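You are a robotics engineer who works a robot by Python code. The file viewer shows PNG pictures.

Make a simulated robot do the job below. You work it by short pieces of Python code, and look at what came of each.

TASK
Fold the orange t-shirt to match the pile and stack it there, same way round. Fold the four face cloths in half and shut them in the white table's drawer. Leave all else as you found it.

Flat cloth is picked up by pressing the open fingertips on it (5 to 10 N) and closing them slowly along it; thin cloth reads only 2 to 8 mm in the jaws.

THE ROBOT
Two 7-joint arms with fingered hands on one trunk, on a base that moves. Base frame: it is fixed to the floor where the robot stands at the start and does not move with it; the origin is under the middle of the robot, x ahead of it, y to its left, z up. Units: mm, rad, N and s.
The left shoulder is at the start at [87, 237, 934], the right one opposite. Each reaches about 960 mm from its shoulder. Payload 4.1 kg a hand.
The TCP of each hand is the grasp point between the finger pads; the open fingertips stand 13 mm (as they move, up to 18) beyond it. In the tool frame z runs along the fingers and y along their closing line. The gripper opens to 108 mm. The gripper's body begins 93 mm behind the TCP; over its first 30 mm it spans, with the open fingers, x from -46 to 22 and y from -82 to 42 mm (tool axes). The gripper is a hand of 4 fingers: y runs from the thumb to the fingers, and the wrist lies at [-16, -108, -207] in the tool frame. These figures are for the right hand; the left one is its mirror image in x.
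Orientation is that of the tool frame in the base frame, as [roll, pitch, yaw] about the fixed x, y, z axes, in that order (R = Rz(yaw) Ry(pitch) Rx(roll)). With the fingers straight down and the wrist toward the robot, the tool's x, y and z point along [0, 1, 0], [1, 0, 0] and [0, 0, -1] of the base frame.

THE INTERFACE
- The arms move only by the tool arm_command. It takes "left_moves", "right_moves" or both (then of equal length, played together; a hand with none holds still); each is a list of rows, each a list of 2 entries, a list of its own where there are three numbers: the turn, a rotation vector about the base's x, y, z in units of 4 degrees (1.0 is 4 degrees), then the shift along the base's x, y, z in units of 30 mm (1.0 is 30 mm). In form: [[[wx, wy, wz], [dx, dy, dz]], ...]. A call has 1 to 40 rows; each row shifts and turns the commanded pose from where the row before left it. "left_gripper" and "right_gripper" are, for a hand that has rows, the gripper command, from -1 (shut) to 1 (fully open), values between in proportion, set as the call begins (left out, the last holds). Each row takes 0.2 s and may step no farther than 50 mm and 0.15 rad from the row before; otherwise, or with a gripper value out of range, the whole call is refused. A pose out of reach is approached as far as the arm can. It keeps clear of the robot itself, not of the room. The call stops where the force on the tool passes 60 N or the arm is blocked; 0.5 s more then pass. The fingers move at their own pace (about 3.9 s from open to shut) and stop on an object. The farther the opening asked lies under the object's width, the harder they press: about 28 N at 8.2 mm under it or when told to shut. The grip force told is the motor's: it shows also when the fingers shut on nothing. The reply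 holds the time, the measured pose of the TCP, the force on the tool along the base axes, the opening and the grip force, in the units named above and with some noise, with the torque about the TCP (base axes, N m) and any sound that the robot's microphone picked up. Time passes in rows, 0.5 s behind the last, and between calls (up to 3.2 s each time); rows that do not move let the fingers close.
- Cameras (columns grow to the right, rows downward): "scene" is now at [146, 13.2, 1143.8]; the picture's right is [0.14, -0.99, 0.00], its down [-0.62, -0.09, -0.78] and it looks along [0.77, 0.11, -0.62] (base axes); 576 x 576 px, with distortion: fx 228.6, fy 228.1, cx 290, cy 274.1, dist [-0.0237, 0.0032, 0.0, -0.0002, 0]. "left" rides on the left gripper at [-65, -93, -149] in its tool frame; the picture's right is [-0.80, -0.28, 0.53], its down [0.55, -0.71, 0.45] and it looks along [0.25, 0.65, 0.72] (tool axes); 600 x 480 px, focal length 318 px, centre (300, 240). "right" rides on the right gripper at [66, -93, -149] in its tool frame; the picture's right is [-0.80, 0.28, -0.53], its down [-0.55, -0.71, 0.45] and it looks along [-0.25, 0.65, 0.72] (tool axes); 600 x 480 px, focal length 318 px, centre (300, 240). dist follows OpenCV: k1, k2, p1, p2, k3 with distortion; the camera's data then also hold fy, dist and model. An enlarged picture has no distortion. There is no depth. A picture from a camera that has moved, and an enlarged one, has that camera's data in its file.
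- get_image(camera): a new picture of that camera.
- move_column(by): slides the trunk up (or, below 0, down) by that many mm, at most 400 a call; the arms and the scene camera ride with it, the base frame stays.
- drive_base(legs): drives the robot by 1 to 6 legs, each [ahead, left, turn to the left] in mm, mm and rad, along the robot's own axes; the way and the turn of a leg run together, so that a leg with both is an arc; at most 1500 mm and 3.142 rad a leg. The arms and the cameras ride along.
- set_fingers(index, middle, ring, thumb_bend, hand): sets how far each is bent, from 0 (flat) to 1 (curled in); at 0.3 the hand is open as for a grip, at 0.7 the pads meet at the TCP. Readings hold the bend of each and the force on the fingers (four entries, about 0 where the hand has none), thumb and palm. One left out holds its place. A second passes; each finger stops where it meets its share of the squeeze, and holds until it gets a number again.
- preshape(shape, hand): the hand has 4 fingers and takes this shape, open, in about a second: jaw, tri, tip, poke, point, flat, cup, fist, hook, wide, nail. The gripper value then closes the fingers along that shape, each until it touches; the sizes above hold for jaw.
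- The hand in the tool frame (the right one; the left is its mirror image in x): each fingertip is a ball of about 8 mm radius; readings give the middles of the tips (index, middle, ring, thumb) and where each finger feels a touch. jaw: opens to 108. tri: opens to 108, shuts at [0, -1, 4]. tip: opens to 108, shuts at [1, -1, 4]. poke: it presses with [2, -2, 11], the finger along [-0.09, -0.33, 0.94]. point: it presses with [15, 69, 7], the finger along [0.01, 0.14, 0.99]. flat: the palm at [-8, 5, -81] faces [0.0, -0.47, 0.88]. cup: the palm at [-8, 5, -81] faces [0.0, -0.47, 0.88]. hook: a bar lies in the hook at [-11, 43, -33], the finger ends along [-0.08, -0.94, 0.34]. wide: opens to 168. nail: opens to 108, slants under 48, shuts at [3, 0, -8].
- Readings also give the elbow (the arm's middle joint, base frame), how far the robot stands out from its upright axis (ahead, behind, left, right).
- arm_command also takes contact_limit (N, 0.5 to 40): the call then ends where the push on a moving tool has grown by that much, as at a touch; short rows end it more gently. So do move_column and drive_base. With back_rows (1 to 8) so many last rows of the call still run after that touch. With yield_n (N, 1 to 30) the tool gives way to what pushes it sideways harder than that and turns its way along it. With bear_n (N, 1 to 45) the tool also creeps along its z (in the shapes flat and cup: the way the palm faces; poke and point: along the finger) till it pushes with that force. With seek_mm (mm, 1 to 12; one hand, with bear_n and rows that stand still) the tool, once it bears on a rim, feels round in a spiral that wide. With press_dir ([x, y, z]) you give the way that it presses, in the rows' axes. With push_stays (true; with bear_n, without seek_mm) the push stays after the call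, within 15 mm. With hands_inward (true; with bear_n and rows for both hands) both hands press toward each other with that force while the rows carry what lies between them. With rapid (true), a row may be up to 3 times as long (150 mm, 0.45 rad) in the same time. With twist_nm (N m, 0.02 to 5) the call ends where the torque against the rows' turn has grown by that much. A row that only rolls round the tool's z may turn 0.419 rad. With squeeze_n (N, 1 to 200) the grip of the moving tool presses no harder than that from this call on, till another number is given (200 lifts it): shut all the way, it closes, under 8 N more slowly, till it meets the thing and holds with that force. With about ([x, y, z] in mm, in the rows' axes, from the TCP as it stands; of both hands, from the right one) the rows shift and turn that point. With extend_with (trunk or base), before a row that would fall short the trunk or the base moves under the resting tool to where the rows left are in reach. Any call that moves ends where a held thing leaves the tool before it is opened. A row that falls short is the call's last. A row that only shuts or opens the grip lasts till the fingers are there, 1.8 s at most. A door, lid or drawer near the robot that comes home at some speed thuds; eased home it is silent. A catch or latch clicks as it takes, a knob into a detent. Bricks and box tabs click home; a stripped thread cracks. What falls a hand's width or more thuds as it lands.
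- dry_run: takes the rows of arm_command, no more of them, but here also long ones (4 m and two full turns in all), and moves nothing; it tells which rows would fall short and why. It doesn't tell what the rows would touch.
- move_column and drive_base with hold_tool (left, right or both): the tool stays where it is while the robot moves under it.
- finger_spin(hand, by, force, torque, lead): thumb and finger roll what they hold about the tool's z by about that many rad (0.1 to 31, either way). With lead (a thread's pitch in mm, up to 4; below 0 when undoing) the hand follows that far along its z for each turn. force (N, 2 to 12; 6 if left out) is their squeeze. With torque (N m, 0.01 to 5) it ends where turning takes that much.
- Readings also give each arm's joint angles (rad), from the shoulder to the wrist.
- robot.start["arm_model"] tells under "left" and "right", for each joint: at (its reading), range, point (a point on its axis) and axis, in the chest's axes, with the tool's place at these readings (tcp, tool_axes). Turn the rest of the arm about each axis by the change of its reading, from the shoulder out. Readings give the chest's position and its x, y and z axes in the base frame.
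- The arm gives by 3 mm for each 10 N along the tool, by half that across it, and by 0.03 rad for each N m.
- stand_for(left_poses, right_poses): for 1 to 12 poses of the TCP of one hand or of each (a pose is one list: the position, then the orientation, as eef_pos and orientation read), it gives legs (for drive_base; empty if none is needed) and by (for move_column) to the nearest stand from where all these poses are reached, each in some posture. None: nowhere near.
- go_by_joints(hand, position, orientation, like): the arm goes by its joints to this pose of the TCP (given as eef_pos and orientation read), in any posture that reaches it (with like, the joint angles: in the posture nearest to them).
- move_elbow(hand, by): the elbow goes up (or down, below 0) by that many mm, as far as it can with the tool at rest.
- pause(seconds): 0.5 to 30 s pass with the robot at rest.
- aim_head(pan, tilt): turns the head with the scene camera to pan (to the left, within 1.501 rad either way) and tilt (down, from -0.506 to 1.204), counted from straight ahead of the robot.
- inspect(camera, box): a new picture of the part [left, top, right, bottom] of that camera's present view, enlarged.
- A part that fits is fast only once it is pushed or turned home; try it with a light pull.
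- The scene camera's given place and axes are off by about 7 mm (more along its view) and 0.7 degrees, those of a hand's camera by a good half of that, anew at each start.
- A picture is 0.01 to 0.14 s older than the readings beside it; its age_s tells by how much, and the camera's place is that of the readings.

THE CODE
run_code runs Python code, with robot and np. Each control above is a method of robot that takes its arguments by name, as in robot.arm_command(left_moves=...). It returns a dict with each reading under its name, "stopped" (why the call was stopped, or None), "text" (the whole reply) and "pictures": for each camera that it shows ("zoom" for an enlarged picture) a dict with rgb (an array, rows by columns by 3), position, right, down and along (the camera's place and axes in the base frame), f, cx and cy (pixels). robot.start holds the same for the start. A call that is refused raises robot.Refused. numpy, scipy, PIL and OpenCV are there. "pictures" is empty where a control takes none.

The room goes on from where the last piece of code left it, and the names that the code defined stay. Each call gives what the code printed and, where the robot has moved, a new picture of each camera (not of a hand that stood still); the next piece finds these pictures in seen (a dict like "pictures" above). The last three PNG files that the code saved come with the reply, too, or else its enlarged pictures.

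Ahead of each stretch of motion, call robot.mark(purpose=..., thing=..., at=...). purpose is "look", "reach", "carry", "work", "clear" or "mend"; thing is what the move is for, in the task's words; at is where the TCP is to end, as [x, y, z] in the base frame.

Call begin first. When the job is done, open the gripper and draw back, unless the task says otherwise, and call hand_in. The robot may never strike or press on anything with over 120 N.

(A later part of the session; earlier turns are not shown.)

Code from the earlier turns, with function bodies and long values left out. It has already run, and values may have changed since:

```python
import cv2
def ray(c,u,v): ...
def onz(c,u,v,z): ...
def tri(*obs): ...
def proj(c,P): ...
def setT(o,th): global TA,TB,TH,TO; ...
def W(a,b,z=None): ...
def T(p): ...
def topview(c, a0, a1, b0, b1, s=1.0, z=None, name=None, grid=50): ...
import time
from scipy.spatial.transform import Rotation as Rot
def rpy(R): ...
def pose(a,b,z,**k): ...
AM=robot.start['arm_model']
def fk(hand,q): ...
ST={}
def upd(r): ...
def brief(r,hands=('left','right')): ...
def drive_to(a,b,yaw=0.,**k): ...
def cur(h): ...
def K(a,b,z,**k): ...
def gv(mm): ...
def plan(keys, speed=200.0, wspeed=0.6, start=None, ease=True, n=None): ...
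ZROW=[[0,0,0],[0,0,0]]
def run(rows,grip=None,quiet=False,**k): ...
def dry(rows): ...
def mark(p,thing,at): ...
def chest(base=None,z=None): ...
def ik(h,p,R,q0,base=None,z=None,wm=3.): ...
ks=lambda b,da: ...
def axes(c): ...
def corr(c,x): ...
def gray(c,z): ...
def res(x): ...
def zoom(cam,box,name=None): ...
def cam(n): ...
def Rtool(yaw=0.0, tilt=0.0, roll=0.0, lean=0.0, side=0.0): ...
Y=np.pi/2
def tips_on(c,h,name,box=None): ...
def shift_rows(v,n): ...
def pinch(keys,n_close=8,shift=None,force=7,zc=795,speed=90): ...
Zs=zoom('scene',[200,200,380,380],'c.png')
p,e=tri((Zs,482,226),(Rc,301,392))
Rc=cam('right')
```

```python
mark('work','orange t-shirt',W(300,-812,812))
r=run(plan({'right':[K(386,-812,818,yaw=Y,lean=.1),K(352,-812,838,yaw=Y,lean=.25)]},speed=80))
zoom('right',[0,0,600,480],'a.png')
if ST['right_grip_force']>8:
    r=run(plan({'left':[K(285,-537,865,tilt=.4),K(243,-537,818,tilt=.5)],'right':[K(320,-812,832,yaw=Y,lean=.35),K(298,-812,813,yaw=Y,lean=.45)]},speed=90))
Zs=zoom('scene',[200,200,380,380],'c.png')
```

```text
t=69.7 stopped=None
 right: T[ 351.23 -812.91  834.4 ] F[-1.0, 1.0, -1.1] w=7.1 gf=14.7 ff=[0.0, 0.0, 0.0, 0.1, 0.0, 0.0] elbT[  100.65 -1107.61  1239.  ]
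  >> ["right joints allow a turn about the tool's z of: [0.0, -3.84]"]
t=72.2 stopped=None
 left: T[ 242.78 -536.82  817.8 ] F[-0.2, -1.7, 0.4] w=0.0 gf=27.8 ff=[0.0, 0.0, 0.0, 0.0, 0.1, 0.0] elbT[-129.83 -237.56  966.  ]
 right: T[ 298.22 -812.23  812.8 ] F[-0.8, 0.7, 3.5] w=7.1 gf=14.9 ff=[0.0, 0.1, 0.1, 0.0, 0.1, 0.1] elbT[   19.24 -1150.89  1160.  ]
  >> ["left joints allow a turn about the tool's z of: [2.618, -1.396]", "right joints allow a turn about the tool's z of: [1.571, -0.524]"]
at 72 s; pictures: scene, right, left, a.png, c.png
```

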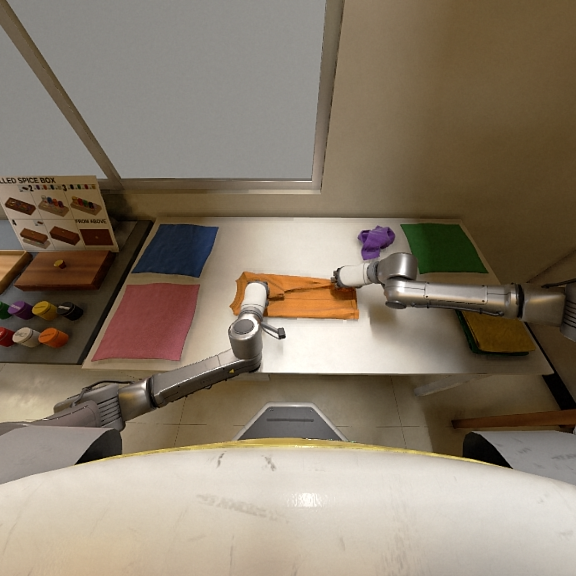

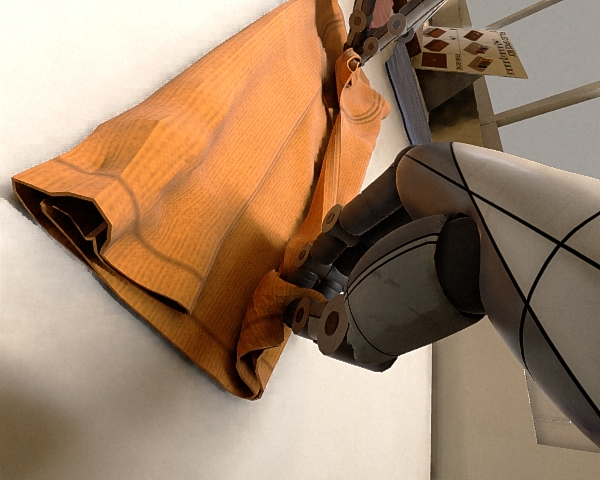

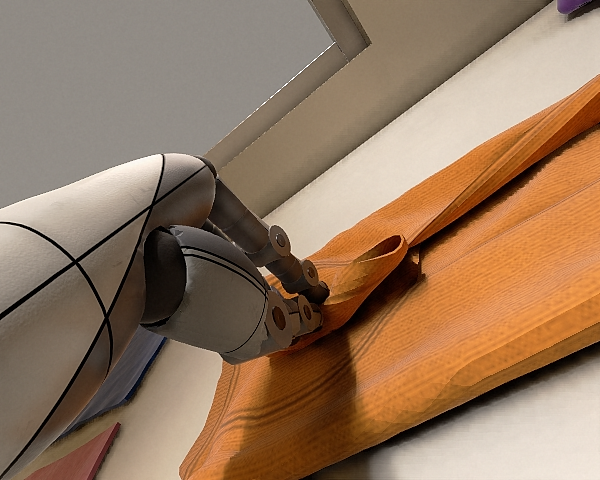

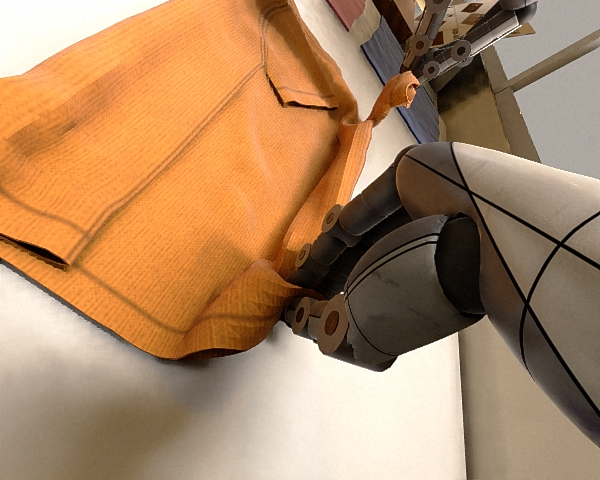

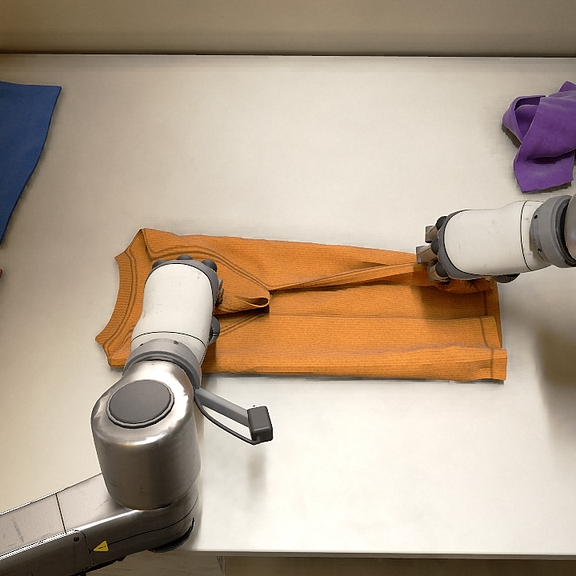

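```python
Rc=cam('right');Lc=cam('left')
topview(Zs,100,450,-900,-350,1.8,z=788,name='a.png',grid=25)
topview(Rc,100,450,-950,-600,2,z=785,name='b.png',grid=25);
zoom('right',[180,220,380,420],'c.png');
```

```text
at 73 s; pictures: a.png, b.png, c.png
```

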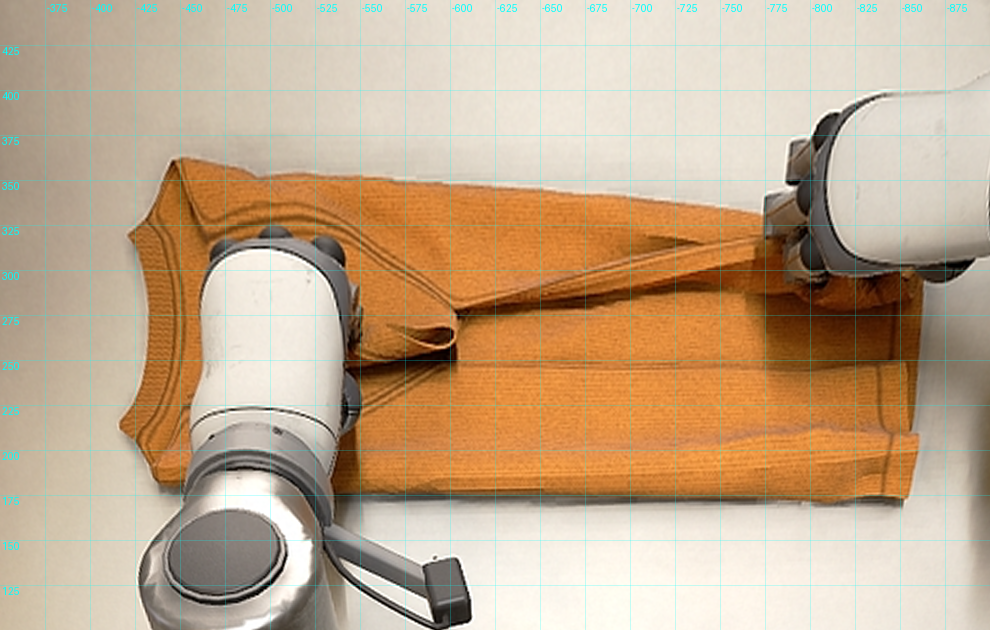

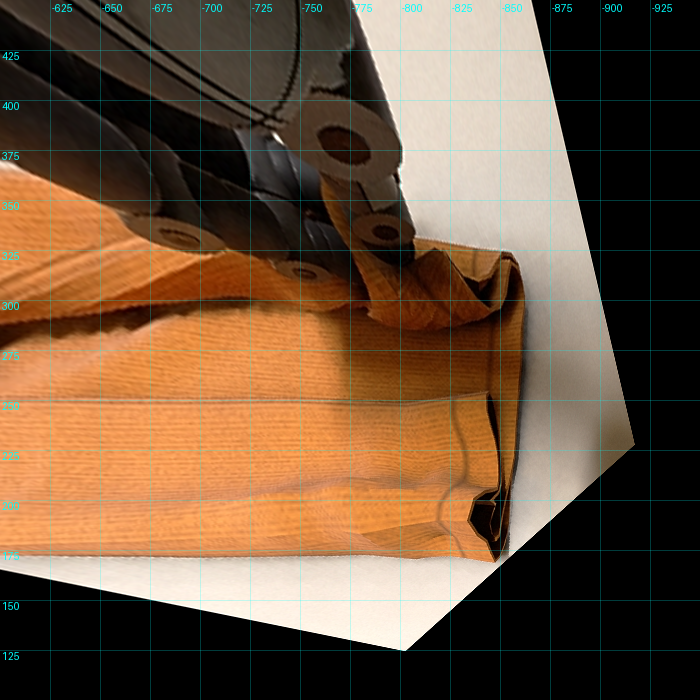

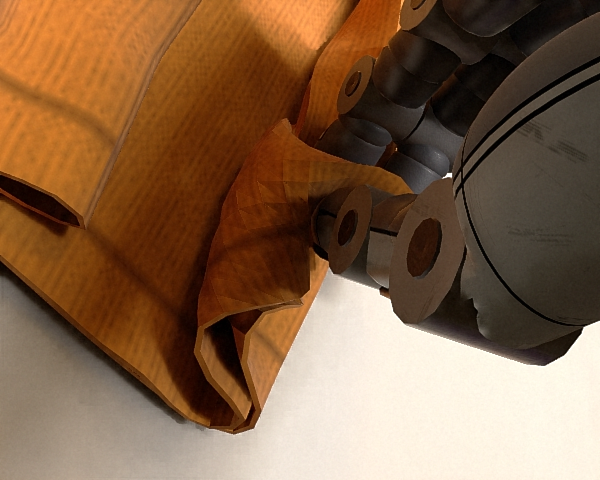

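```python
print(ST['right_joint angles'])
rowsA=plan({'right':[K(325,-814,838,yaw=Y,lean=.6),K(350,-816,845,yaw=Y,lean=.95)]},speed=70,wspeed=.5)
dry(plan({'right':[K(325,-814,838,yaw=Y,lean=.6),K(350,-816,845,yaw=Y,lean=.95),K(305,-816,826,yaw=Y,lean=1.15),K(250,-816,860,yaw=Y,lean=1.0)]}))
q=np.array(ST['right_joint angles'])
for k in [K(350,-816,845,yaw=Y,lean=.95),K(305,-816,826,yaw=Y,lean=1.15)]:
    q,e,el,m=ik('right',*k,q);C,A=chest();pts=fk('right',q)[2]
    print(q,e,el,m,'wrist',T(C+A@pts[5]),'cam',T(k[0]+k[1]@[66,-93,-149]))
```

```text
[0.731, 1.007, -1.422, 1.868, 0.712, -0.342, -0.363]
DRY: every row is in reach
right fingertips at the last pose, as now bent (base frame): [[1029.0, -283.0, 851.0], [1038.0, -279.0, 866.0], [1046.0, -281.0, 882.0], [1035.0, -297.0, 858.0]]
[ 0.38  0.86 -1.03  1.74  0.02 -0.21 -0.32] 0.0008667817688761349 [  -58.59 -1135.03  1065.09] 0.774795705560902 wrist [ 191.   -924.13  978.47] cam [ 190.41 -909.    877.99]
[ 0.08  0.69 -0.75  1.63 -0.7   0.01 -0.03] 0.0018193831347893125 [ -151.82 -1099.13   999.95] 0.8845922451092627 wrist [ 122.65 -924.15  925.2 ] cam [ 142.04 -909.    826.62]
at 73 s; pictures: scene
```

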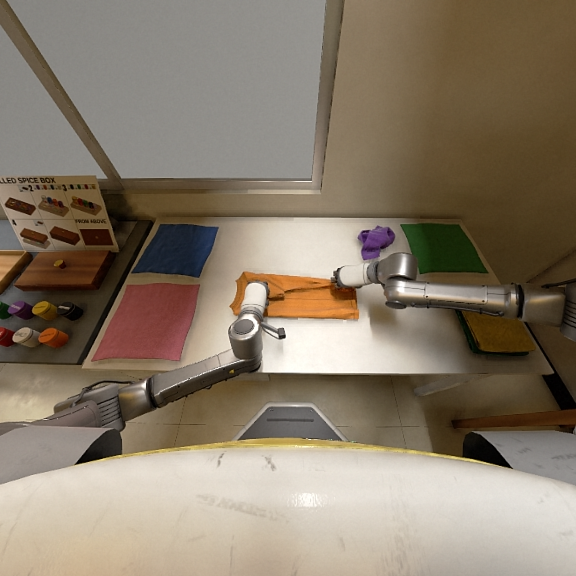

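```python
mark('mend','orange t-shirt',W(350,-816,845))
r=run(rowsA)
Zs=zoom('scene',[200,200,380,380],'c.png');print(ST['right_joint angles'])
```

```text
t=74.8 stopped=None
 right: T[ 348.94 -815.45  844.8 ] F[-3.4, 0.3, 2.3] w=7.1 gf=15.0 ff=[0.1, 0.1, 0.0, 0.1, 0.0, 0.0] elbT[  -65.01 -1132.92  1062.  ]
  >> ["right joints allow a turn about the tool's z of: [1.396, -4.189]"]
[0.356, 0.85, -0.997, 1.772, 0.122, -0.239, -0.449]
at 75 s; pictures: scene, right, c.png
```

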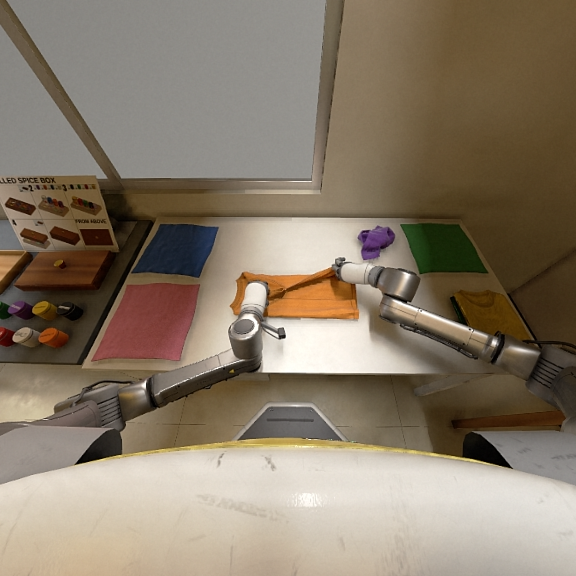

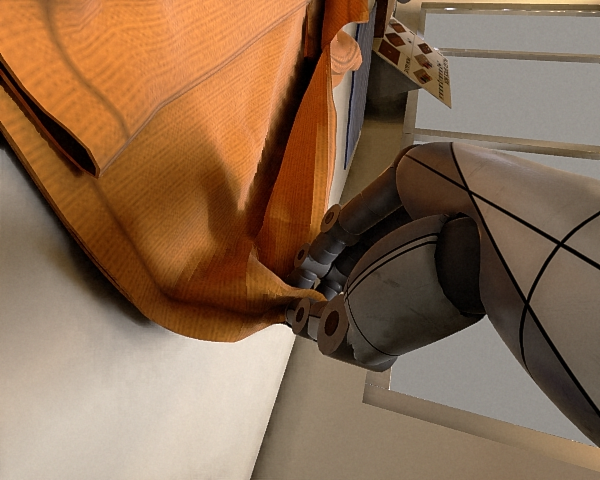

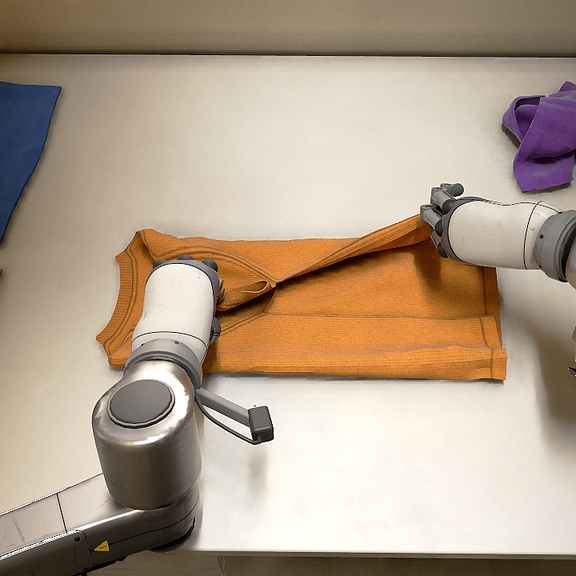

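```python
mark('work','orange t-shirt',W(308,-817,820))
r=run(plan({'right':[K(336,-817,832,yaw=Y,lean=1.05),K(308,-818,820,yaw=Y,lean=1.15)]},speed=60,wspeed=.4))
Zs=zoom('scene',[200,200,380,380]);print(ST['right_joint angles'])
topview(Zs,100,450,-900,-350,1.8,z=788,name='a.png',grid=25);
```

```text
t=77.0 stopped=None
 right: T[ 308.44 -817.95  820.4 ] F[-1.7, 1.2, 2.9] w=7.1 gf=15.4 ff=[0.0, 0.0, 0.1, 0.1, 0.1, 0.0] elbT[ -158.31 -1094.21   996.  ]
  >> ["right joints allow a turn about the tool's z of: [1.571, -3.665]"]
[0.07, 0.675, -0.768, 1.719, -0.143, -0.084, -0.607]
at 77 s; pictures: scene, right, a.png
```

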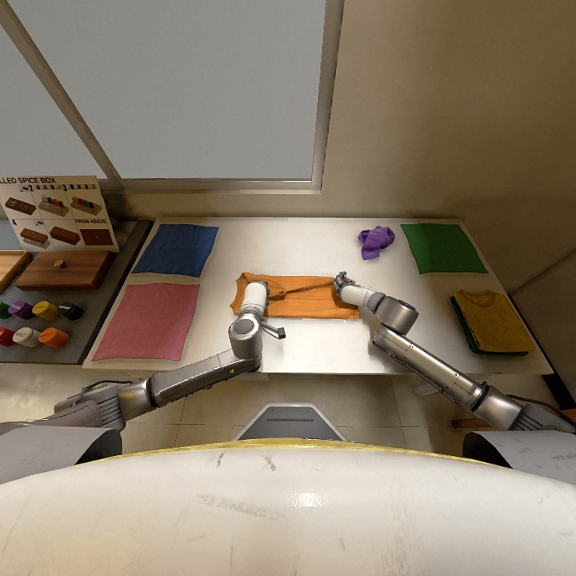

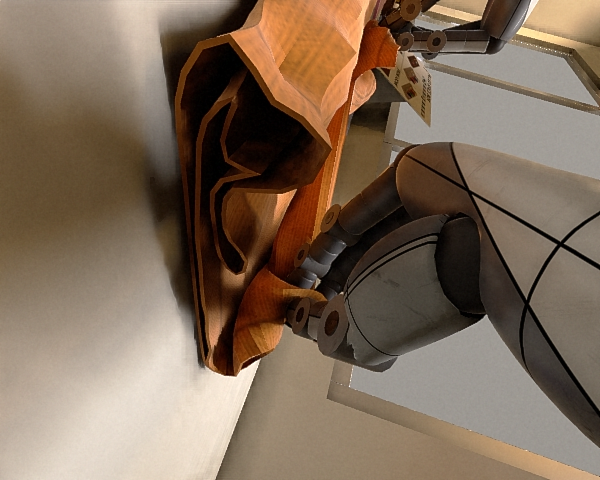

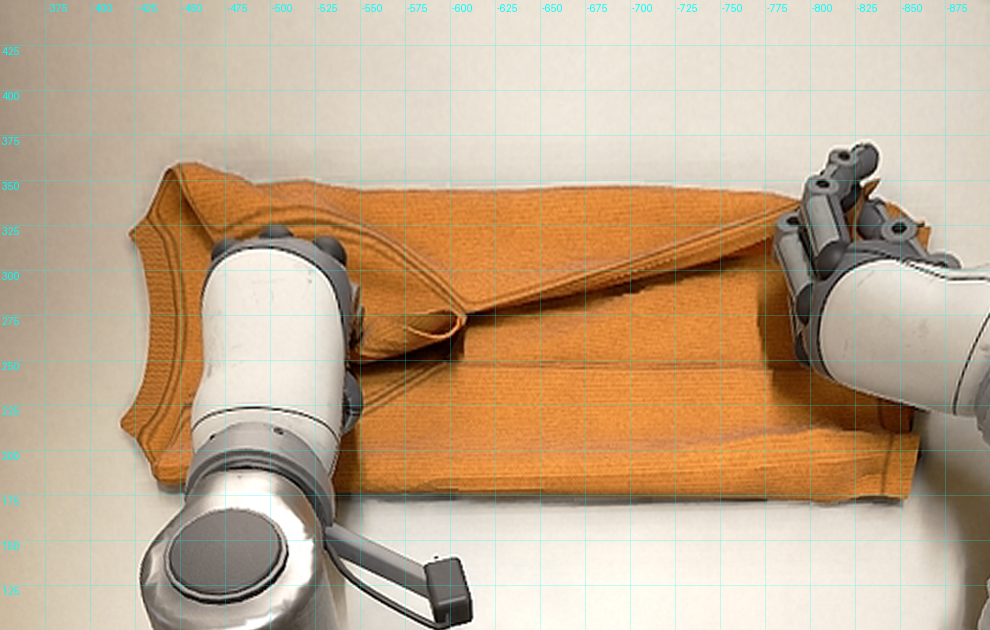

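```python
mark('clear','orange t-shirt',W(200,-830,900))
pre=plan({'left':[K(205,-537,835,tilt=.5),K(185,-470,930,tilt=.3)],'right':[K(255,-820,842,yaw=Y,lean=1.1),K(190,-880,920,yaw=Y*.6,lean=.7)]},speed=110,start={'left':K(238,-537,818,tilt=.5),'right':K(288,-818,820,yaw=Y,lean=1.15)})
rows={'left':shift_rows(-5*TA,4)+[ZROW]+pre['left'],'right':shift_rows(-20*TA,4)+[ZROW]+pre['right']}
dry(rows)
r=run(rows,grip=30)
Zs=zoom('scene',[200,200,380,380],'c.png')
topview(Zs,100,450,-900,-350,1.8,z=788,name='a.png',grid=25);
```

```text
DRY: every row is in reach
left fingertips at the last pose, as now bent (base frame): [[858.0, -2.0, 926.0], [836.0, 14.0, 928.0], [837.0, 31.0, 930.0], [844.0, 3.0, 926.0]]
right fingertips at the last pose, as now bent (base frame): [[998.0, -360.0, 916.0], [1014.0, -366.0, 926.0], [1024.0, -377.0, 936.0], [1000.0, -377.0, 916.0]]
t=80.8 stopped=None
 left: T[ 184.91 -469.89  930.3 ] F[0.8, -2.1, 1.4] w=30.9 gf=0.0 ff=[0.0, 0.0, 0.1, 0.0, 0.0, 0.0] elbT[-138.66 -169.65 1005.  ]
 right: T[ 190.76 -880.1   920.6 ] F[-0.5, 1.8, 0.5] w=29.6 gf=0.0 ff=[0.0, 0.0, 0.0, 0.0, 0.0, 0.0] elbT[ -273.81 -1147.76  1046.  ]
  >> ["left joints allow a turn about the tool's z of: [2.094, -1.396]", "right joints allow a turn about the tool's z of: [0.873, -4.189]"]
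at 81 s; pictures: scene, right, left, c.png, a.png
```

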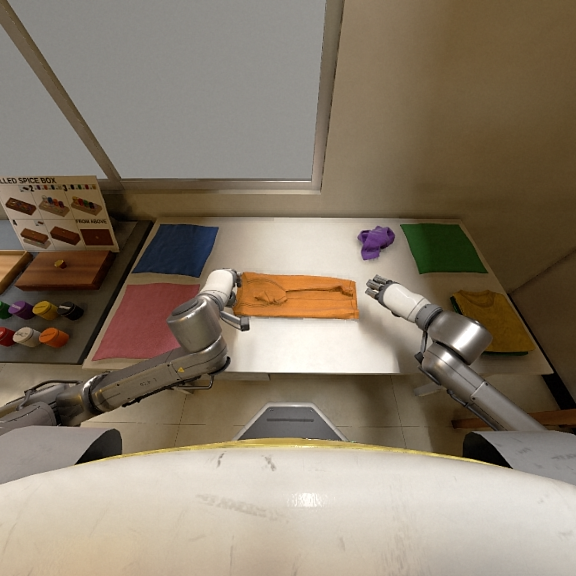

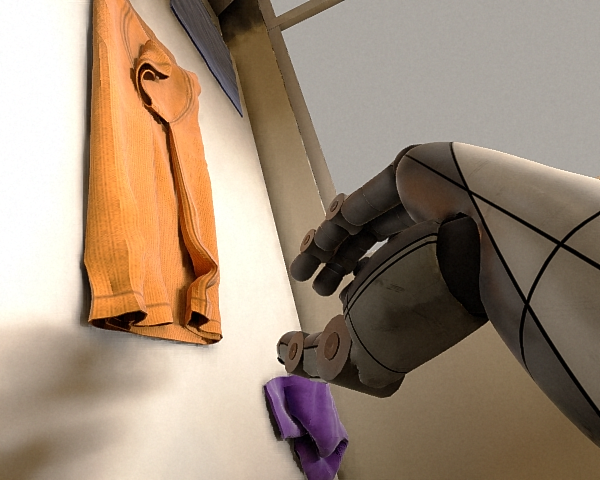

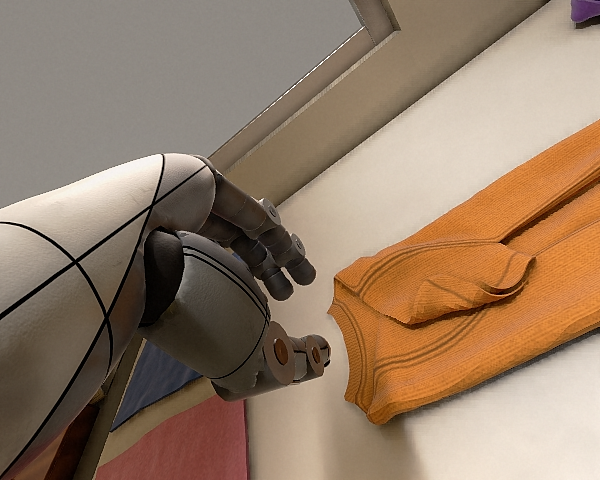

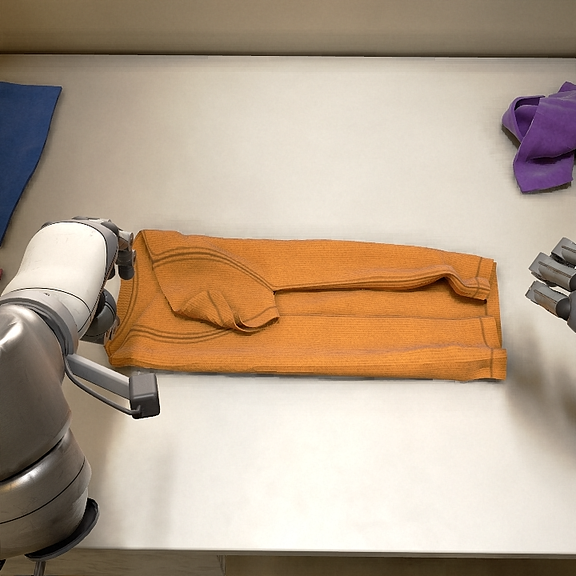

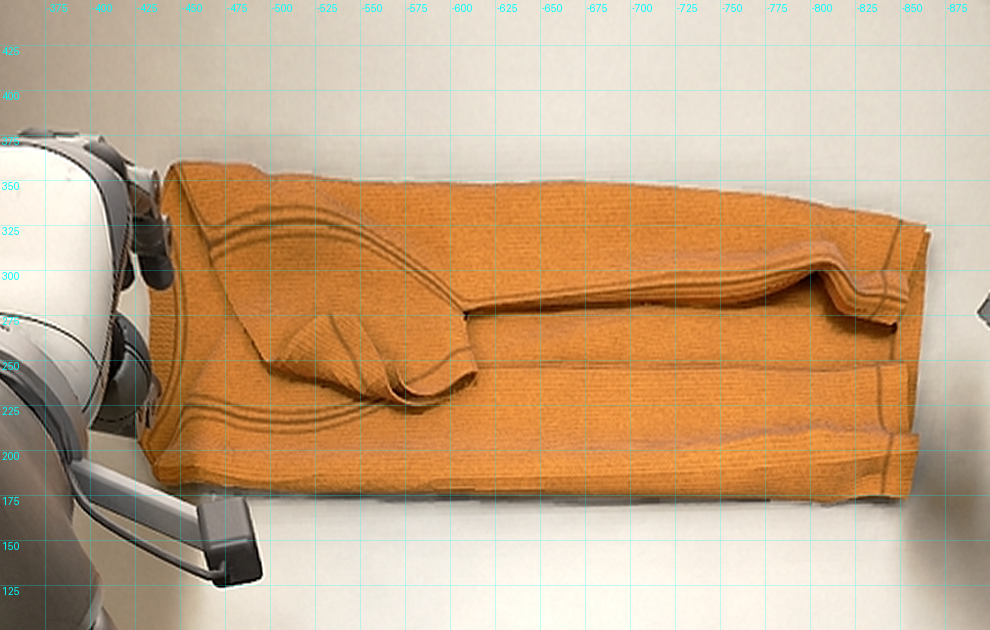

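```python
def RH(h,phi=0.,lean=0.,psi=0.,side=0.):
    s=1 if h=='right' else -1
    R0=np.array([[0,1,0],[1,0,0],[0,0,-1.]]).T
    return (Rot.from_euler('z',TH+phi)*Rot.from_euler('y',-lean)*Rot.from_euler('x',s*side)*Rot.from_euler('z',s*psi)).as_matrix()@R0
def KH(h,a,b,z,**k): return (W(a,b,z),RH(h,**k))
o=dict(psi=0.26,side=0.12)
seq={'left':[KH('left',305,-838,796,phi=-Y,**o),KH('left',305,-640,980,phi=-Y,lean=.3,**o),KH('left',320,-450,825,phi=-Y,lean=.55,**o),KH('left',325,-625,800,phi=-Y,lean=-.15,**o)],
     'right':[KH('right',198,-830,796,phi=-Y,**o),KH('right',198,-640,980,phi=-Y,lean=.3,**o),KH('right',210,-450,825,phi=-Y,lean=.55,**o),KH('right',200,-625,800,phi=-Y,lean=-.15,**o)]}
qn=np.array([0.64,0.58,-0.99,1.41,0.3,-0.98,1.07])
import itertools
t0=time.time();out=[]
for ba,bb,by,zz_ in itertools.product([-280],[-200,-300,-400],[-0.7,-0.9,-1.1],[1200,1307]):
    worst=9;err=0;elz=9999
    for h in seq:
        q=qn
        for k in seq[h]:
            q,e,el,m=ik(h,*k,q,base=(ba,bb,by),z=zz_);worst=min(worst,m);err=max(err,e);elz=min(elz,el[2])
    print(ba,bb,by,zz_,round(err,1),round(worst,2),round(elz))
print(time.time()-t0)
```

```text
-280 -200 -0.7 1200 130.8 0.0 886
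-280 -200 -0.7 1307 106.1 0.08 992
-280 -200 -0.9 1200 154.9 0.0 1033
-280 -200 -0.9 1307 113.2 0.0 1039
-280 -200 -1.1 1200 29.8 0.0 916
-280 -200 -1.1 1307 142.5 0.0 1043
-280 -300 -0.7 1200 150.3 0.0 995
-280 -300 -0.7 1307 126.0 0.0 989
-280 -300 -0.9 1200 45.9 0.0 943
-280 -300 -0.9 1307 157.3 0.0 1036
-280 -300 -1.1 1200 85.4 0.0 915
-280 -300 -1.1 1307 89.5 0.0 997
-280 -400 -0.7 1200 67.6 0.0 964
-280 -400 -0.7 1307 74.1 0.0 995
-280 -400 -0.9 1200 112.6 0.0 935
-280 -400 -0.9 1307 109.1 0.0 995
-280 -400 -1.1 1200 135.1 0.0 861
-280 -400 -1.1 1307 130.0 0.0 967
5.902551889419556
at 81 s; pictures: none, as the robot has not moved
```

```python
def fkf(h,q):
    m=AMF[h];R=np.eye(3);t=np.zeros(3);P=np.zeros((7,3));Ax=np.zeros((7,3))
    for i in range(7):
        p=m['p'][i];ax=m['a'][i];P[i]=R@p+t;Ax[i]=R@ax
        an=q[i]-m['at'][i];Kx=m['K'][i];Ri=np.eye(3)+np.sin(an)*Kx+(1-np.cos(an))*m['K2'][i]
        t=t+R@(p-Ri@p);R=R@Ri
    return R@m['tcp']+t,R@m['T'],P,Ax
AMF={}
for h in('left','right'):
    a=np.array(AM[h]['axis']);a/=np.linalg.norm(a,axis=1)[:,None]
    Ks=[np.array([[0,-x[2],x[1]],[x[2],0,-x[0]],[-x[1],x[0],0]]) for x in a]
    AMF[h]=dict(p=np.array(AM[h]['point']),a=a,at=np.array(AM[h]['at']),K=Ks,K2=[k@k for k in Ks],tcp=np.array(AM[h]['tcp']),T=np.array(AM[h]['tool_axes']).T,rg=np.array(AM[h]['range']))
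def ik(h,p,R,q0,base=None,z=None,it=80):
    C,A=chest(base,z);pc=A.T@(p-C);Rc=A.T@R;rg=AMF[h]['rg'];mid=rg.mean(1);half=(rg[:,1]-rg[:,0])/2;q=np.array(q0,float)
    for i in range(it):
        t,Rr,P,Ax=fkf(h,q);e=np.r_[pc-t,300*cv2.Rodrigues(Rc@Rr.T)[0].ravel()]
        J=np.vstack([np.cross(Ax,t-P).T,300*Ax.T]);Ji=J.T@np.linalg.inv(J@J.T+400*np.eye(6))
        u=(q-mid)/half;N=np.eye(7)-np.linalg.pinv(J)@J
        dq=Ji@e-(0.3 if i<it-15 else 0)*N@(u**5);n=np.abs(dq).max()
        q=np.clip(q+dq*min(1,0.2/max(n,1e-9)),rg[:,0],rg[:,1])
    t,Rr,P,Ax=fkf(h,q);e=np.r_[pc-t,300*cv2.Rodrigues(Rc@Rr.T)[0].ravel()]
    return q,float(np.linalg.norm(e)),T(C+A@P[3]),float(np.min(np.minimum(q-rg[:,0],rg[:,1]-q)))
for base in [(-280,-300,-0.9),(-280,-400,-0.8),(-280,-300,-1.2)]:
    print(base)
    for h in seq:
        for k in seq[h]:
            print(' ',h,*ik(h,*k,qn,base=base,z=1250))
```

```text
(-280, -300, -0.9)
  left [ 1.    0.38 -0.8   0.79  1.44 -0.92 -0.63] 6.355287432313019e-13 [ 221.62 -441.25 1083.33] 0.7570084668138157
  left [ 0.77  1.27 -0.92  1.98  1.61 -0.51 -0.24] 2.7408903977723625e-13 [ 334.67 -147.76 1198.15] 0.5328224707856835
  left [ 0.11  1.33 -0.94  1.69  0.17  0.56  0.65] 1.8852829216231156e-13 [ 267.13  -11.44 1139.78] 0.821676901262766
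  left [ 0.75  0.94 -0.98  1.57  1.47 -0.91 -0.29] 1.2710574864626038e-13 [ 313.36 -233.59 1103.89] 0.9436800910995924
  right [ 0.85  0.11 -1.09  1.17  0.12 -1.37  1.65] 3.9644209648950326e-13 [-208.3  -722.88 1007.04] 0.5106395148618598
  right [ 0.68 -0.34 -0.92  1.44 -0.64 -1.89  1.29] 2.7847474288855413e-13 [-151.32 -558.17  976.86] 0.05969020155352722
  right [ 0.48 -0.4  -1.47  0.78 -0.72 -1.86  1.84] 160.26866672305647 [-186.85 -493.    943.93] 0.0
  right [ 0.83 -0.02 -1.28  1.42  0.23 -1.64  1.94] 1.7053025658242404e-13 [-184.41 -676.17  992.92] 0.3627405026122661
(-280, -400, -0.8)
  left [ 0.89  0.56 -0.95  1.21  1.43 -0.88 -0.45] 1.4210854715202004e-14 [ 262.95 -420.09 1069.64] 0.9602431691226498
  left [ 0.63  1.33 -0.77  2.08  1.73 -0.58 -0.41] 5.859285502108464e-13 [ 303.59 -152.26 1194.67] 0.4362562176947762
  left [ 0.1   1.4  -1.01  1.66  0.16  0.71  0.61] 2.9536706862851543e-13 [ 237.06  -50.52 1162.98] 0.8513236491269351
  left [ 0.7   1.03 -1.01  1.72  1.49 -0.88 -0.34] 1.7053025658242404e-13 [ 305.02 -239.35 1115.69] 0.7946885109006447
  right [ 0.65  0.04 -0.97  1.37 -0.12 -1.58  1.63] 3.228085657724633e-13 [-202.05 -768.33  953.13] 0.42281692836123774
  right [ 0.6  -0.4  -1.    1.44 -0.76 -2.01  1.35] 16.26499874253635 [-135.4  -611.91  967.86] 0.0
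  right [ 0.33 -0.4  -1.45  0.66 -0.87 -1.93  1.87] 254.92604885978005 [-199.04 -558.78  927.14] 0.0
  right [ 0.63 -0.16 -1.2   1.45 -0.02 -1.8   1.91] 4.108878867669137e-13 [-168.99 -694.75  949.22] 0.21028398640631485
(-280, -300, -1.2)
  left [ 0.71  0.89 -0.83  1.28  1.48 -0.77 -0.34] 2.0495186137532011e-13 [ 296.88 -414.74 1087.29] 1.2296686121934417
  left [ 0.56  1.76 -1.23  2.03  0.38  0.18  1.  ] 1.2710574864626038e-13 [ 342.62 -192.97 1313.66] 0.48552845900819364
  left [-0.64  1.12 -0.14  1.66 -0.18  0.67  0.87] 2.1268859807002749e-13 [ 228.64  -19.58 1117.54] 0.5093769365416588
  left [ 0.43  1.35 -0.89  1.78  1.56 -0.65 -0.22] 5.684341886080802e-14 [ 348.43 -253.3  1170.9 ] 0.7292075383210834
  right [ 1.16 -0.23 -1.51  0.74  0.49 -1.08  1.73] 2.799213746640164e-13 [-194.61 -671.92 1081.91] 0.16733911624110134
  right [ 1.62 -0.25 -1.65  1.47  0.69 -1.76  2.23] 2.3437142008433856e-13 [-142.6  -675.82 1218.93] 0.1526002251764768
  right [ 0.09 -0.4  -1.55  0.69 -1.12 -1.61  1.7 ] 269.9824465456546 [-297.38 -409.78  911.66] 0.0
  right [ 1.1  -0.29 -1.56  1.16  0.5  -1.41  2.  ] 3.06111178766429e-13 [-192.22 -648.47 1061.41] 0.11456779653390198
at 81 s; pictures: none, as the robot has not moved
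```

```python
def RF(h,lean,dy=0.):
    # closing along b, each wrist on its own side; lean>0 tips the wrists toward +b
    yaw=(-Y if h=='left' else Y)+dy
    R0=np.array([[0,1,0],[1,0,0],[0,0,-1.]]).T
    return (Rot.from_euler('z',TH)*Rot.from_euler('x',-lean)*Rot.from_euler('z',yaw)).as_matrix()@R0
print(T(TO+RF('left',.5)[:,2]*100))
for far in('left','right'):
  for zz_ in (1307,1200):
    print('far',far,zz_)
    for h in('left','right'):
        a=305 if h==far else 198;q=np.array(ST[h+'_joint angles'])
        for b,z,l in[(-835,796,0),(-640,980,.3),(-450,825,.55)]:
            q,e,el,m=ik(h,W(a,b,z),RF(h,l),q,z=zz_);print('  ',h,q,round(e,1),el,round(m,2))
```

```text
[  0.   -47.94 -87.76]
far left 1307
   left [ 1.04  0.02 -1.28  1.01  1.36 -0.78 -0.57] 0.0 [ 117.44 -471.9  1111.3 ] 0.42
   left [ 0.84  0.64 -0.85  1.78  1.57 -0.96 -0.62] 0.0 [  85.53 -225.79 1124.7 ] 0.73
   left [ 0.47  0.54 -0.32  1.24  1.83 -1.37 -1.49] 0.0 [ -10.81 -221.89 1029.58] 0.63
   right [ 0.57  1.   -1.1   1.92  1.42 -0.79 -0.78] 0.0 [  -17.01 -1161.43  1134.01] 0.6
   right [ 1.22  0.71 -1.37  2.13  1.25 -1.14  0.12] 0.0 [  154.37 -1018.94  1242.98] 0.38
   right [ 1.21 -0.04 -1.55  1.28  1.19 -1.21  0.05] 0.0 [ 136.02 -753.82 1156.14] 0.37
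far left 1200
   left [ 1.15  0.16 -1.26  1.31  1.33 -0.88 -0.33] 0.0 [ 150.46 -432.49 1052.39] 0.56
   left [ 0.97  0.71 -0.79  1.88  1.65 -1.02 -0.46] 0.0 [ 109.52 -213.98 1074.05] 0.63
   left [ 0.48  0.67 -0.3   1.53  1.89 -1.34 -1.22] 0.0 [ -15.52 -180.94  949.07] 0.67
   right [ 0.65  1.14 -1.01  2.13  1.5  -0.88 -0.63] 0.0 [  -14.02 -1187.57  1083.52] 0.38
   right [ 1.45  0.79 -1.32  2.2   1.52 -1.15  0.15] 0.0 [  162.24 -1021.44  1232.1 ] 0.32
   right [ 1.45  0.07 -1.54  1.5   1.39 -1.23  0.17] 0.0 [ 172.22 -764.43 1143.53] 0.47
far right 1307
   left [ 0.9   0.15 -1.39  1.46  0.97 -0.8  -0.12] 0.0 [  96.2  -412.1  1071.07] 0.55
   left [ 0.79  0.81 -1.04  2.16  1.34 -0.77 -0.31] 0.0 [  54.6  -171.01 1138.71] 0.36
   left [ 0.2   0.66 -0.33  1.66  1.84 -1.25 -1.38] 0.0 [-114.37 -173.18 1010.95] 0.75
   right [ 0.67  0.8  -0.95  1.53  1.58 -0.99 -1.02] 0.0 [   35.94 -1102.17  1110.95] 0.98
   right [ 1.25  0.63 -1.3   1.77  1.43 -1.15 -0.2 ] 0.0 [ 167.15 -987.42 1246.73] 0.74
   right [ 1.27 -0.25 -1.45  0.62  1.37 -1.16 -0.44] 0.0 [ 105.81 -676.43 1172.39] 0.16
far right 1200
   left [ 1.05  0.24 -1.35  1.7   1.02 -0.91  0.06] 0.0 [ 136.48 -393.15 1022.19] 0.64
   left [ 0.94  0.87 -0.93  2.26  1.47 -0.84 -0.16] 0.0 [  80.72 -163.13 1091.56] 0.25
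   left [ 0.22  0.78 -0.27  1.92  1.9  -1.22 -1.13] 0.0 [-110.07 -136.02  937.43] 0.6
   right [ 0.77  0.95 -0.93  1.75  1.65 -1.04 -0.84] 0.0 [   43.09 -1136.51  1062.82] 0.76
   right [ 1.45  0.71 -1.27  1.82  1.63 -1.21 -0.17] 0.0 [ 173.63 -992.66 1221.36] 0.69
   right [ 1.44 -0.04 -1.44  1.02  1.47 -1.27 -0.23] 0.0 [ 156.63 -726.72 1132.5 ] 0.36
at 81 s; pictures: none, as the robot has not moved
```

```python
def KF(h,a,b,z,lean=0.,dy=0.): return (W(a,b,z),RF(h,lean,dy))
rows=plan({'left':[KF('left',290,-720,900,dy=.4),KF('left',300,-828,842)],'right':[KF('right',200,-840,885,dy=-.15),KF('right',205,-821,842)]},speed=200)
d=dry(rows)
if 'every row' in d['text']:
    mark('reach','orange t-shirt',W(300,-828,842))
    r=run(rows,grip=38)
    Rc=cam('right');Lc=cam('left')
    tips_on(Rc,'right','a.png');tips_on(Lc,'left','b.png')
    Zs=zoom('scene',[200,200,380,380]);topview(Zs,100,450,-900,-350,1.8,z=788,name='c.png',grid=25)
```

```text
DRY: every row is in reach
left fingertips at the last pose, as now bent (base frame): [[1086.0, -310.0, 838.0], [1102.0, -303.0, 837.0], [1118.0, -297.0, 841.0], [1077.0, -263.0, 839.0]]
right fingertips at the last pose, as now bent (base frame): [[978.0, -294.0, 837.0], [995.0, -288.0, 837.0], [1010.0, -281.0, 842.0], [1003.0, -335.0, 839.0]]
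t=84.5 stopped=None
 left: T[ 300.2  -828.58  841.1 ] F[-0.6, -1.1, 2.1] w=38.4 gf=0.0 ff=[0.0, 0.0, 0.0, 0.0, 0.0, 0.0] elbT[ 135.81 -434.01 1128.  ]
 right: T[ 204.4  -821.43  841.9 ] F[-0.9, 1.0, 1.7] w=37.4 gf=0.0 ff=[0.0, 0.0, 0.0, 0.1, 0.0, 0.1] elbT[  -10.73 -1167.07  1151.  ]
  >> ["left joints allow a turn about the tool's z of: [0.524, -1.396]", "right joints allow a turn about the tool's z of: [2.793, -1.222]"]
at 84 s; pictures: scene, right, left, a.png, b.png, c.png
```

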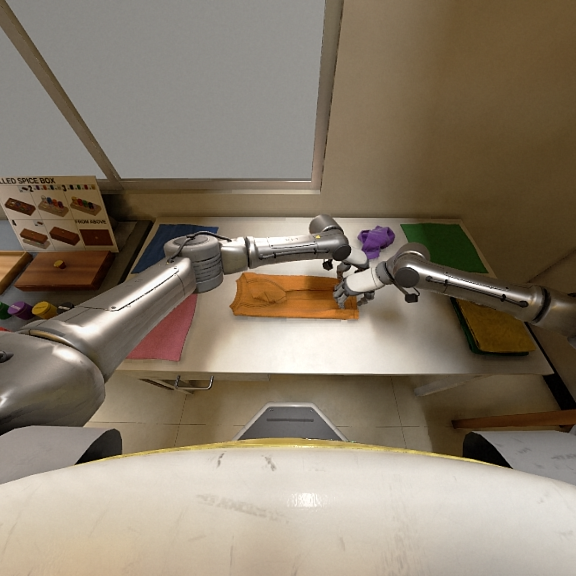

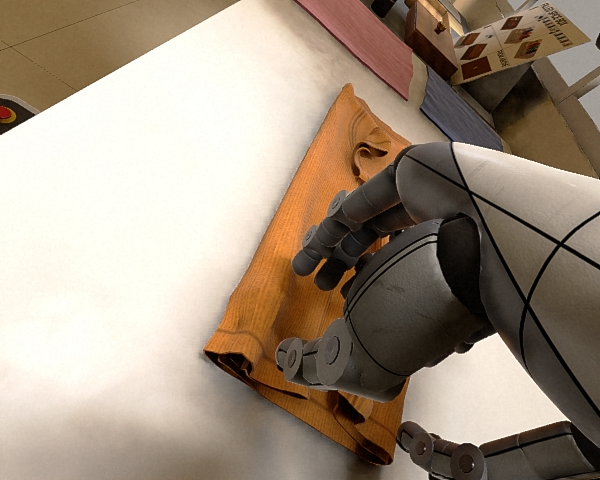

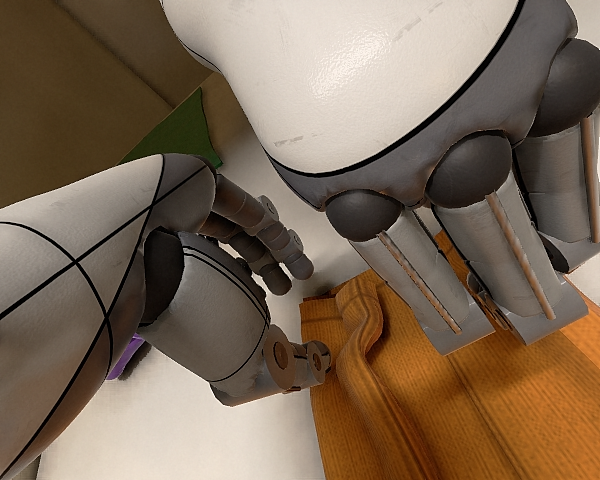

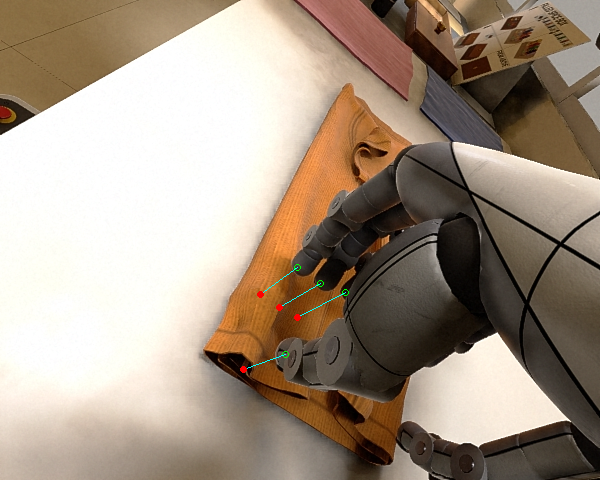

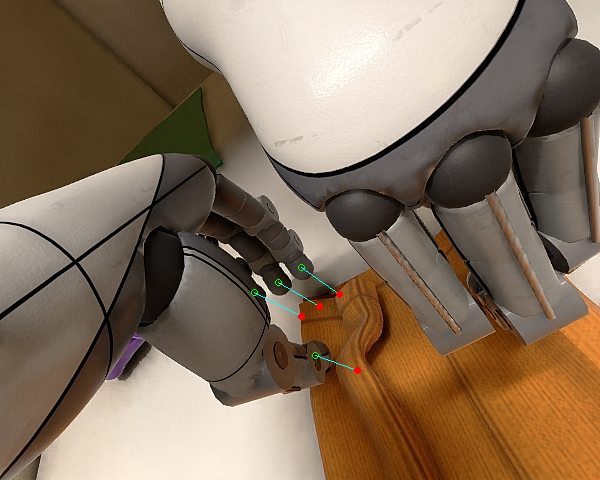

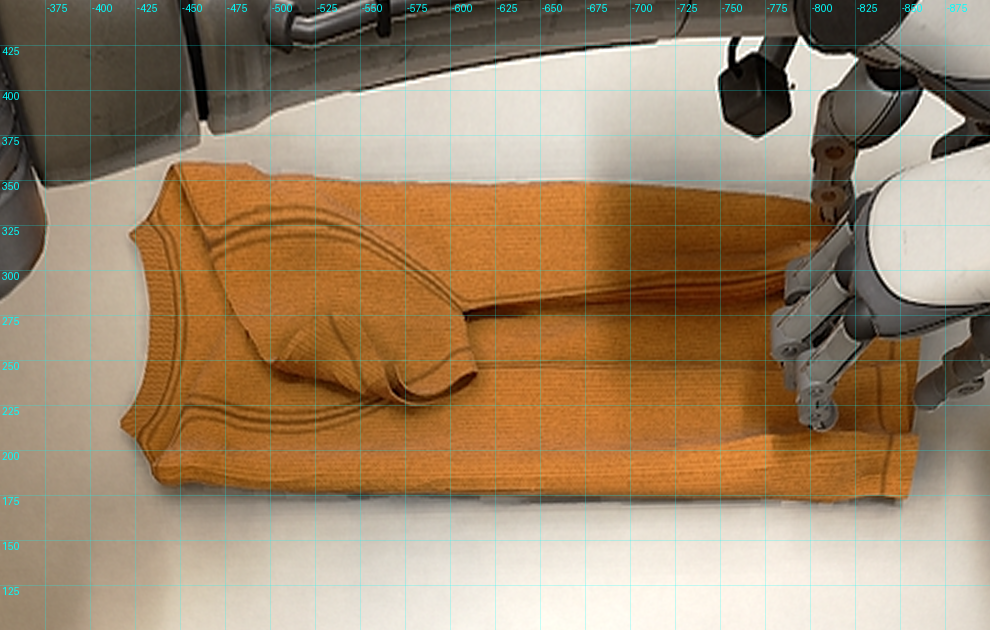

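```python
mark('reach','orange t-shirt',W(300,-825,796))
r=run(plan({'left':[KF('left',300,-825,797)],'right':[KF('right',204,-816,797)]},speed=80),quiet=True)
r=run({h:[ZROW]*5 for h in('left','right')},bear_n=8)
r=run({h:[ZROW]*9 for h in('left','right')},grip=0,bear_n=8,squeeze_n=15)
print(ST['left_fingertips'],ST['right_fingertips'])
Zs=zoom('scene',[200,200,380,380]);topview(Zs,100,450,-900,-350,1.8,z=788,name='c.png',grid=25);
```

```text
>> ["left joints allow a turn about the tool's z of: [0.524, -1.222]", "right joints allow a turn about the tool's z of: [2.793, -1.047]"]
t=87.3 stopped=None
 left: T[ 300.16 -825.66  795.6 ] F[0.8, -0.8, 9.5] w=37.7 gf=0.1 ff=[0.1, 0.0, 0.0, 0.0, 0.1, 0.0] elbT[ 123.3  -449.51 1112.  ]
 right: T[ 204.65 -815.3   796.2 ] F[-1.0, 1.0, 7.9] w=38.1 gf=0.0 ff=[0.0, 0.1, 0.0, 0.1, 0.0, 0.0] elbT[   -9.54 -1150.35  1125.  ]
  >> ["left joints allow a turn about the tool's z of: [0.349, -1.222]", "right joints allow a turn about the tool's z of: [2.793, -1.047]"]
t=91.5 stopped=None
 left: T[ 300.23 -825.47  796.3 ] F[-2.4, -1.4, 9.5] w=0.0 gf=15.4 ff=[0.1, 0.0, 0.1, 0.1, 0.0, 0.0] elbT[ 122.84 -450.41 1112.  ]
 right: T[ 204.89 -814.97  796.6 ] F[0.7, -0.7, 9.0] w=0.0 gf=15.4 ff=[0.1, 0.0, 0.1, 0.1, 0.1, 0.0] elbT[   -9.54 -1150.35  1125.  ]
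  >> ["left joints allow a turn about the tool's z of: [0.349, -1.222]", "right joints allow a turn about the tool's z of: [2.793, -1.047]"]
[[-7.9, 2.1, 4.1], [8.8, 3.9, 3.8], [27.2, 1.1, 1.2], [-0.4, -14.9, 3.3]] [[10.8, 2.4, 3.9], [-9.1, 4.0, 4.5], [-26.8, 0.9, 1.1], [-0.1, -14.8, 4.7]]
at 91 s; pictures: scene, right, left, c.png
```

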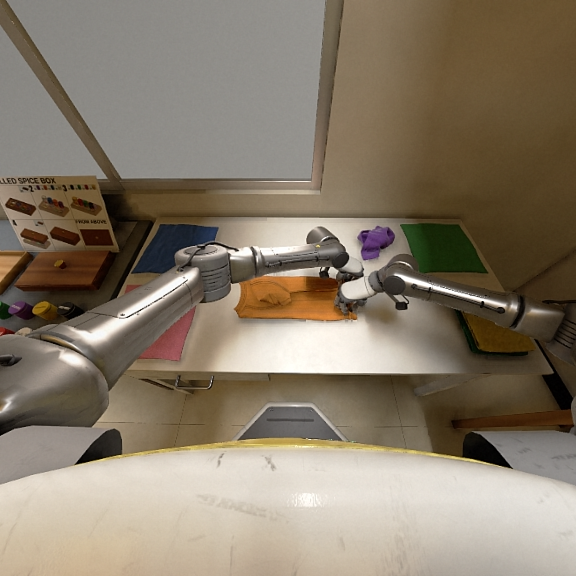

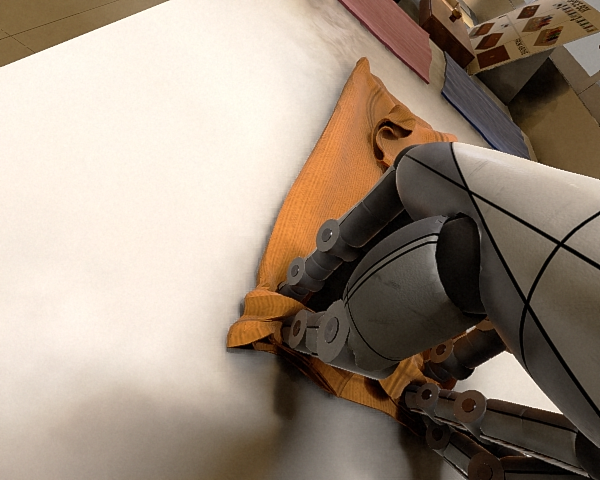

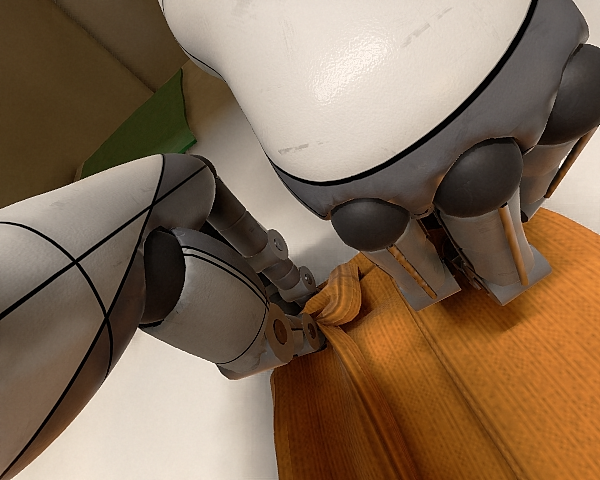

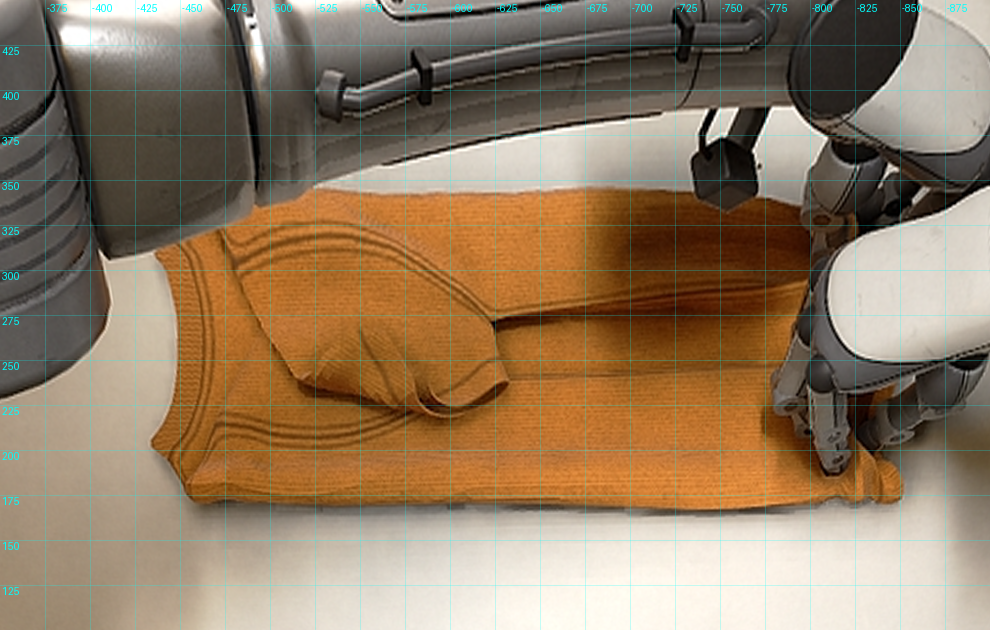

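```python
path=[(-792,868,.1,2),(-725,922,.25,4),(-645,938,.4,5),(-562,905,.6,7),(-490,833,.75,8)]
kk=lambda P:{'left':[KF('left',300+da,b-3,z,l) for b,z,l,da in P],'right':[KF('right',204+da,b+3,z,l) for b,z,l,da in P]}
dry(plan(kk(path),speed=120))
mark('work','orange t-shirt',W(308,-493,833))
r=run(plan(kk(path[:2]),speed=110))
zoom('scene',[200,200,380,380],'c.png');
```

```text
DRY: every row is in reach
left fingertips at the last pose, as now bent (base frame): [[963.0, 24.0, 829.0], [980.0, 28.0, 830.0], [995.0, 39.0, 830.0], [966.0, 38.0, 817.0]]
right fingertips at the last pose, as now bent (base frame): [[868.0, -5.0, 826.0], [886.0, 4.0, 825.0], [903.0, 10.0, 829.0], [883.0, -13.0, 838.0]]
t=94.0 stopped=None
 left: T[ 303.93 -726.4   919.7 ] F[1.2, -1.6, 0.9] w=0.0 gf=14.9 ff=[0.0, 0.0, 0.0, 0.1, 0.0, 0.0] elbT[ 123.45 -287.39 1135.  ]
 right: T[ 207.62 -722.49  919.6 ] F[1.0, 0.6, -1.6] w=0.0 gf=14.8 ff=[0.1, 0.1, 0.0, 0.0, 0.0, 0.1] elbT[   79.72 -1089.74  1156.  ]
  >> ["left joints allow a turn about the tool's z of: [2.269, -1.396]", "right joints allow a turn about the tool's z of: [1.571, -1.396]"]
at 94 s; pictures: scene, right, left, c.png
```

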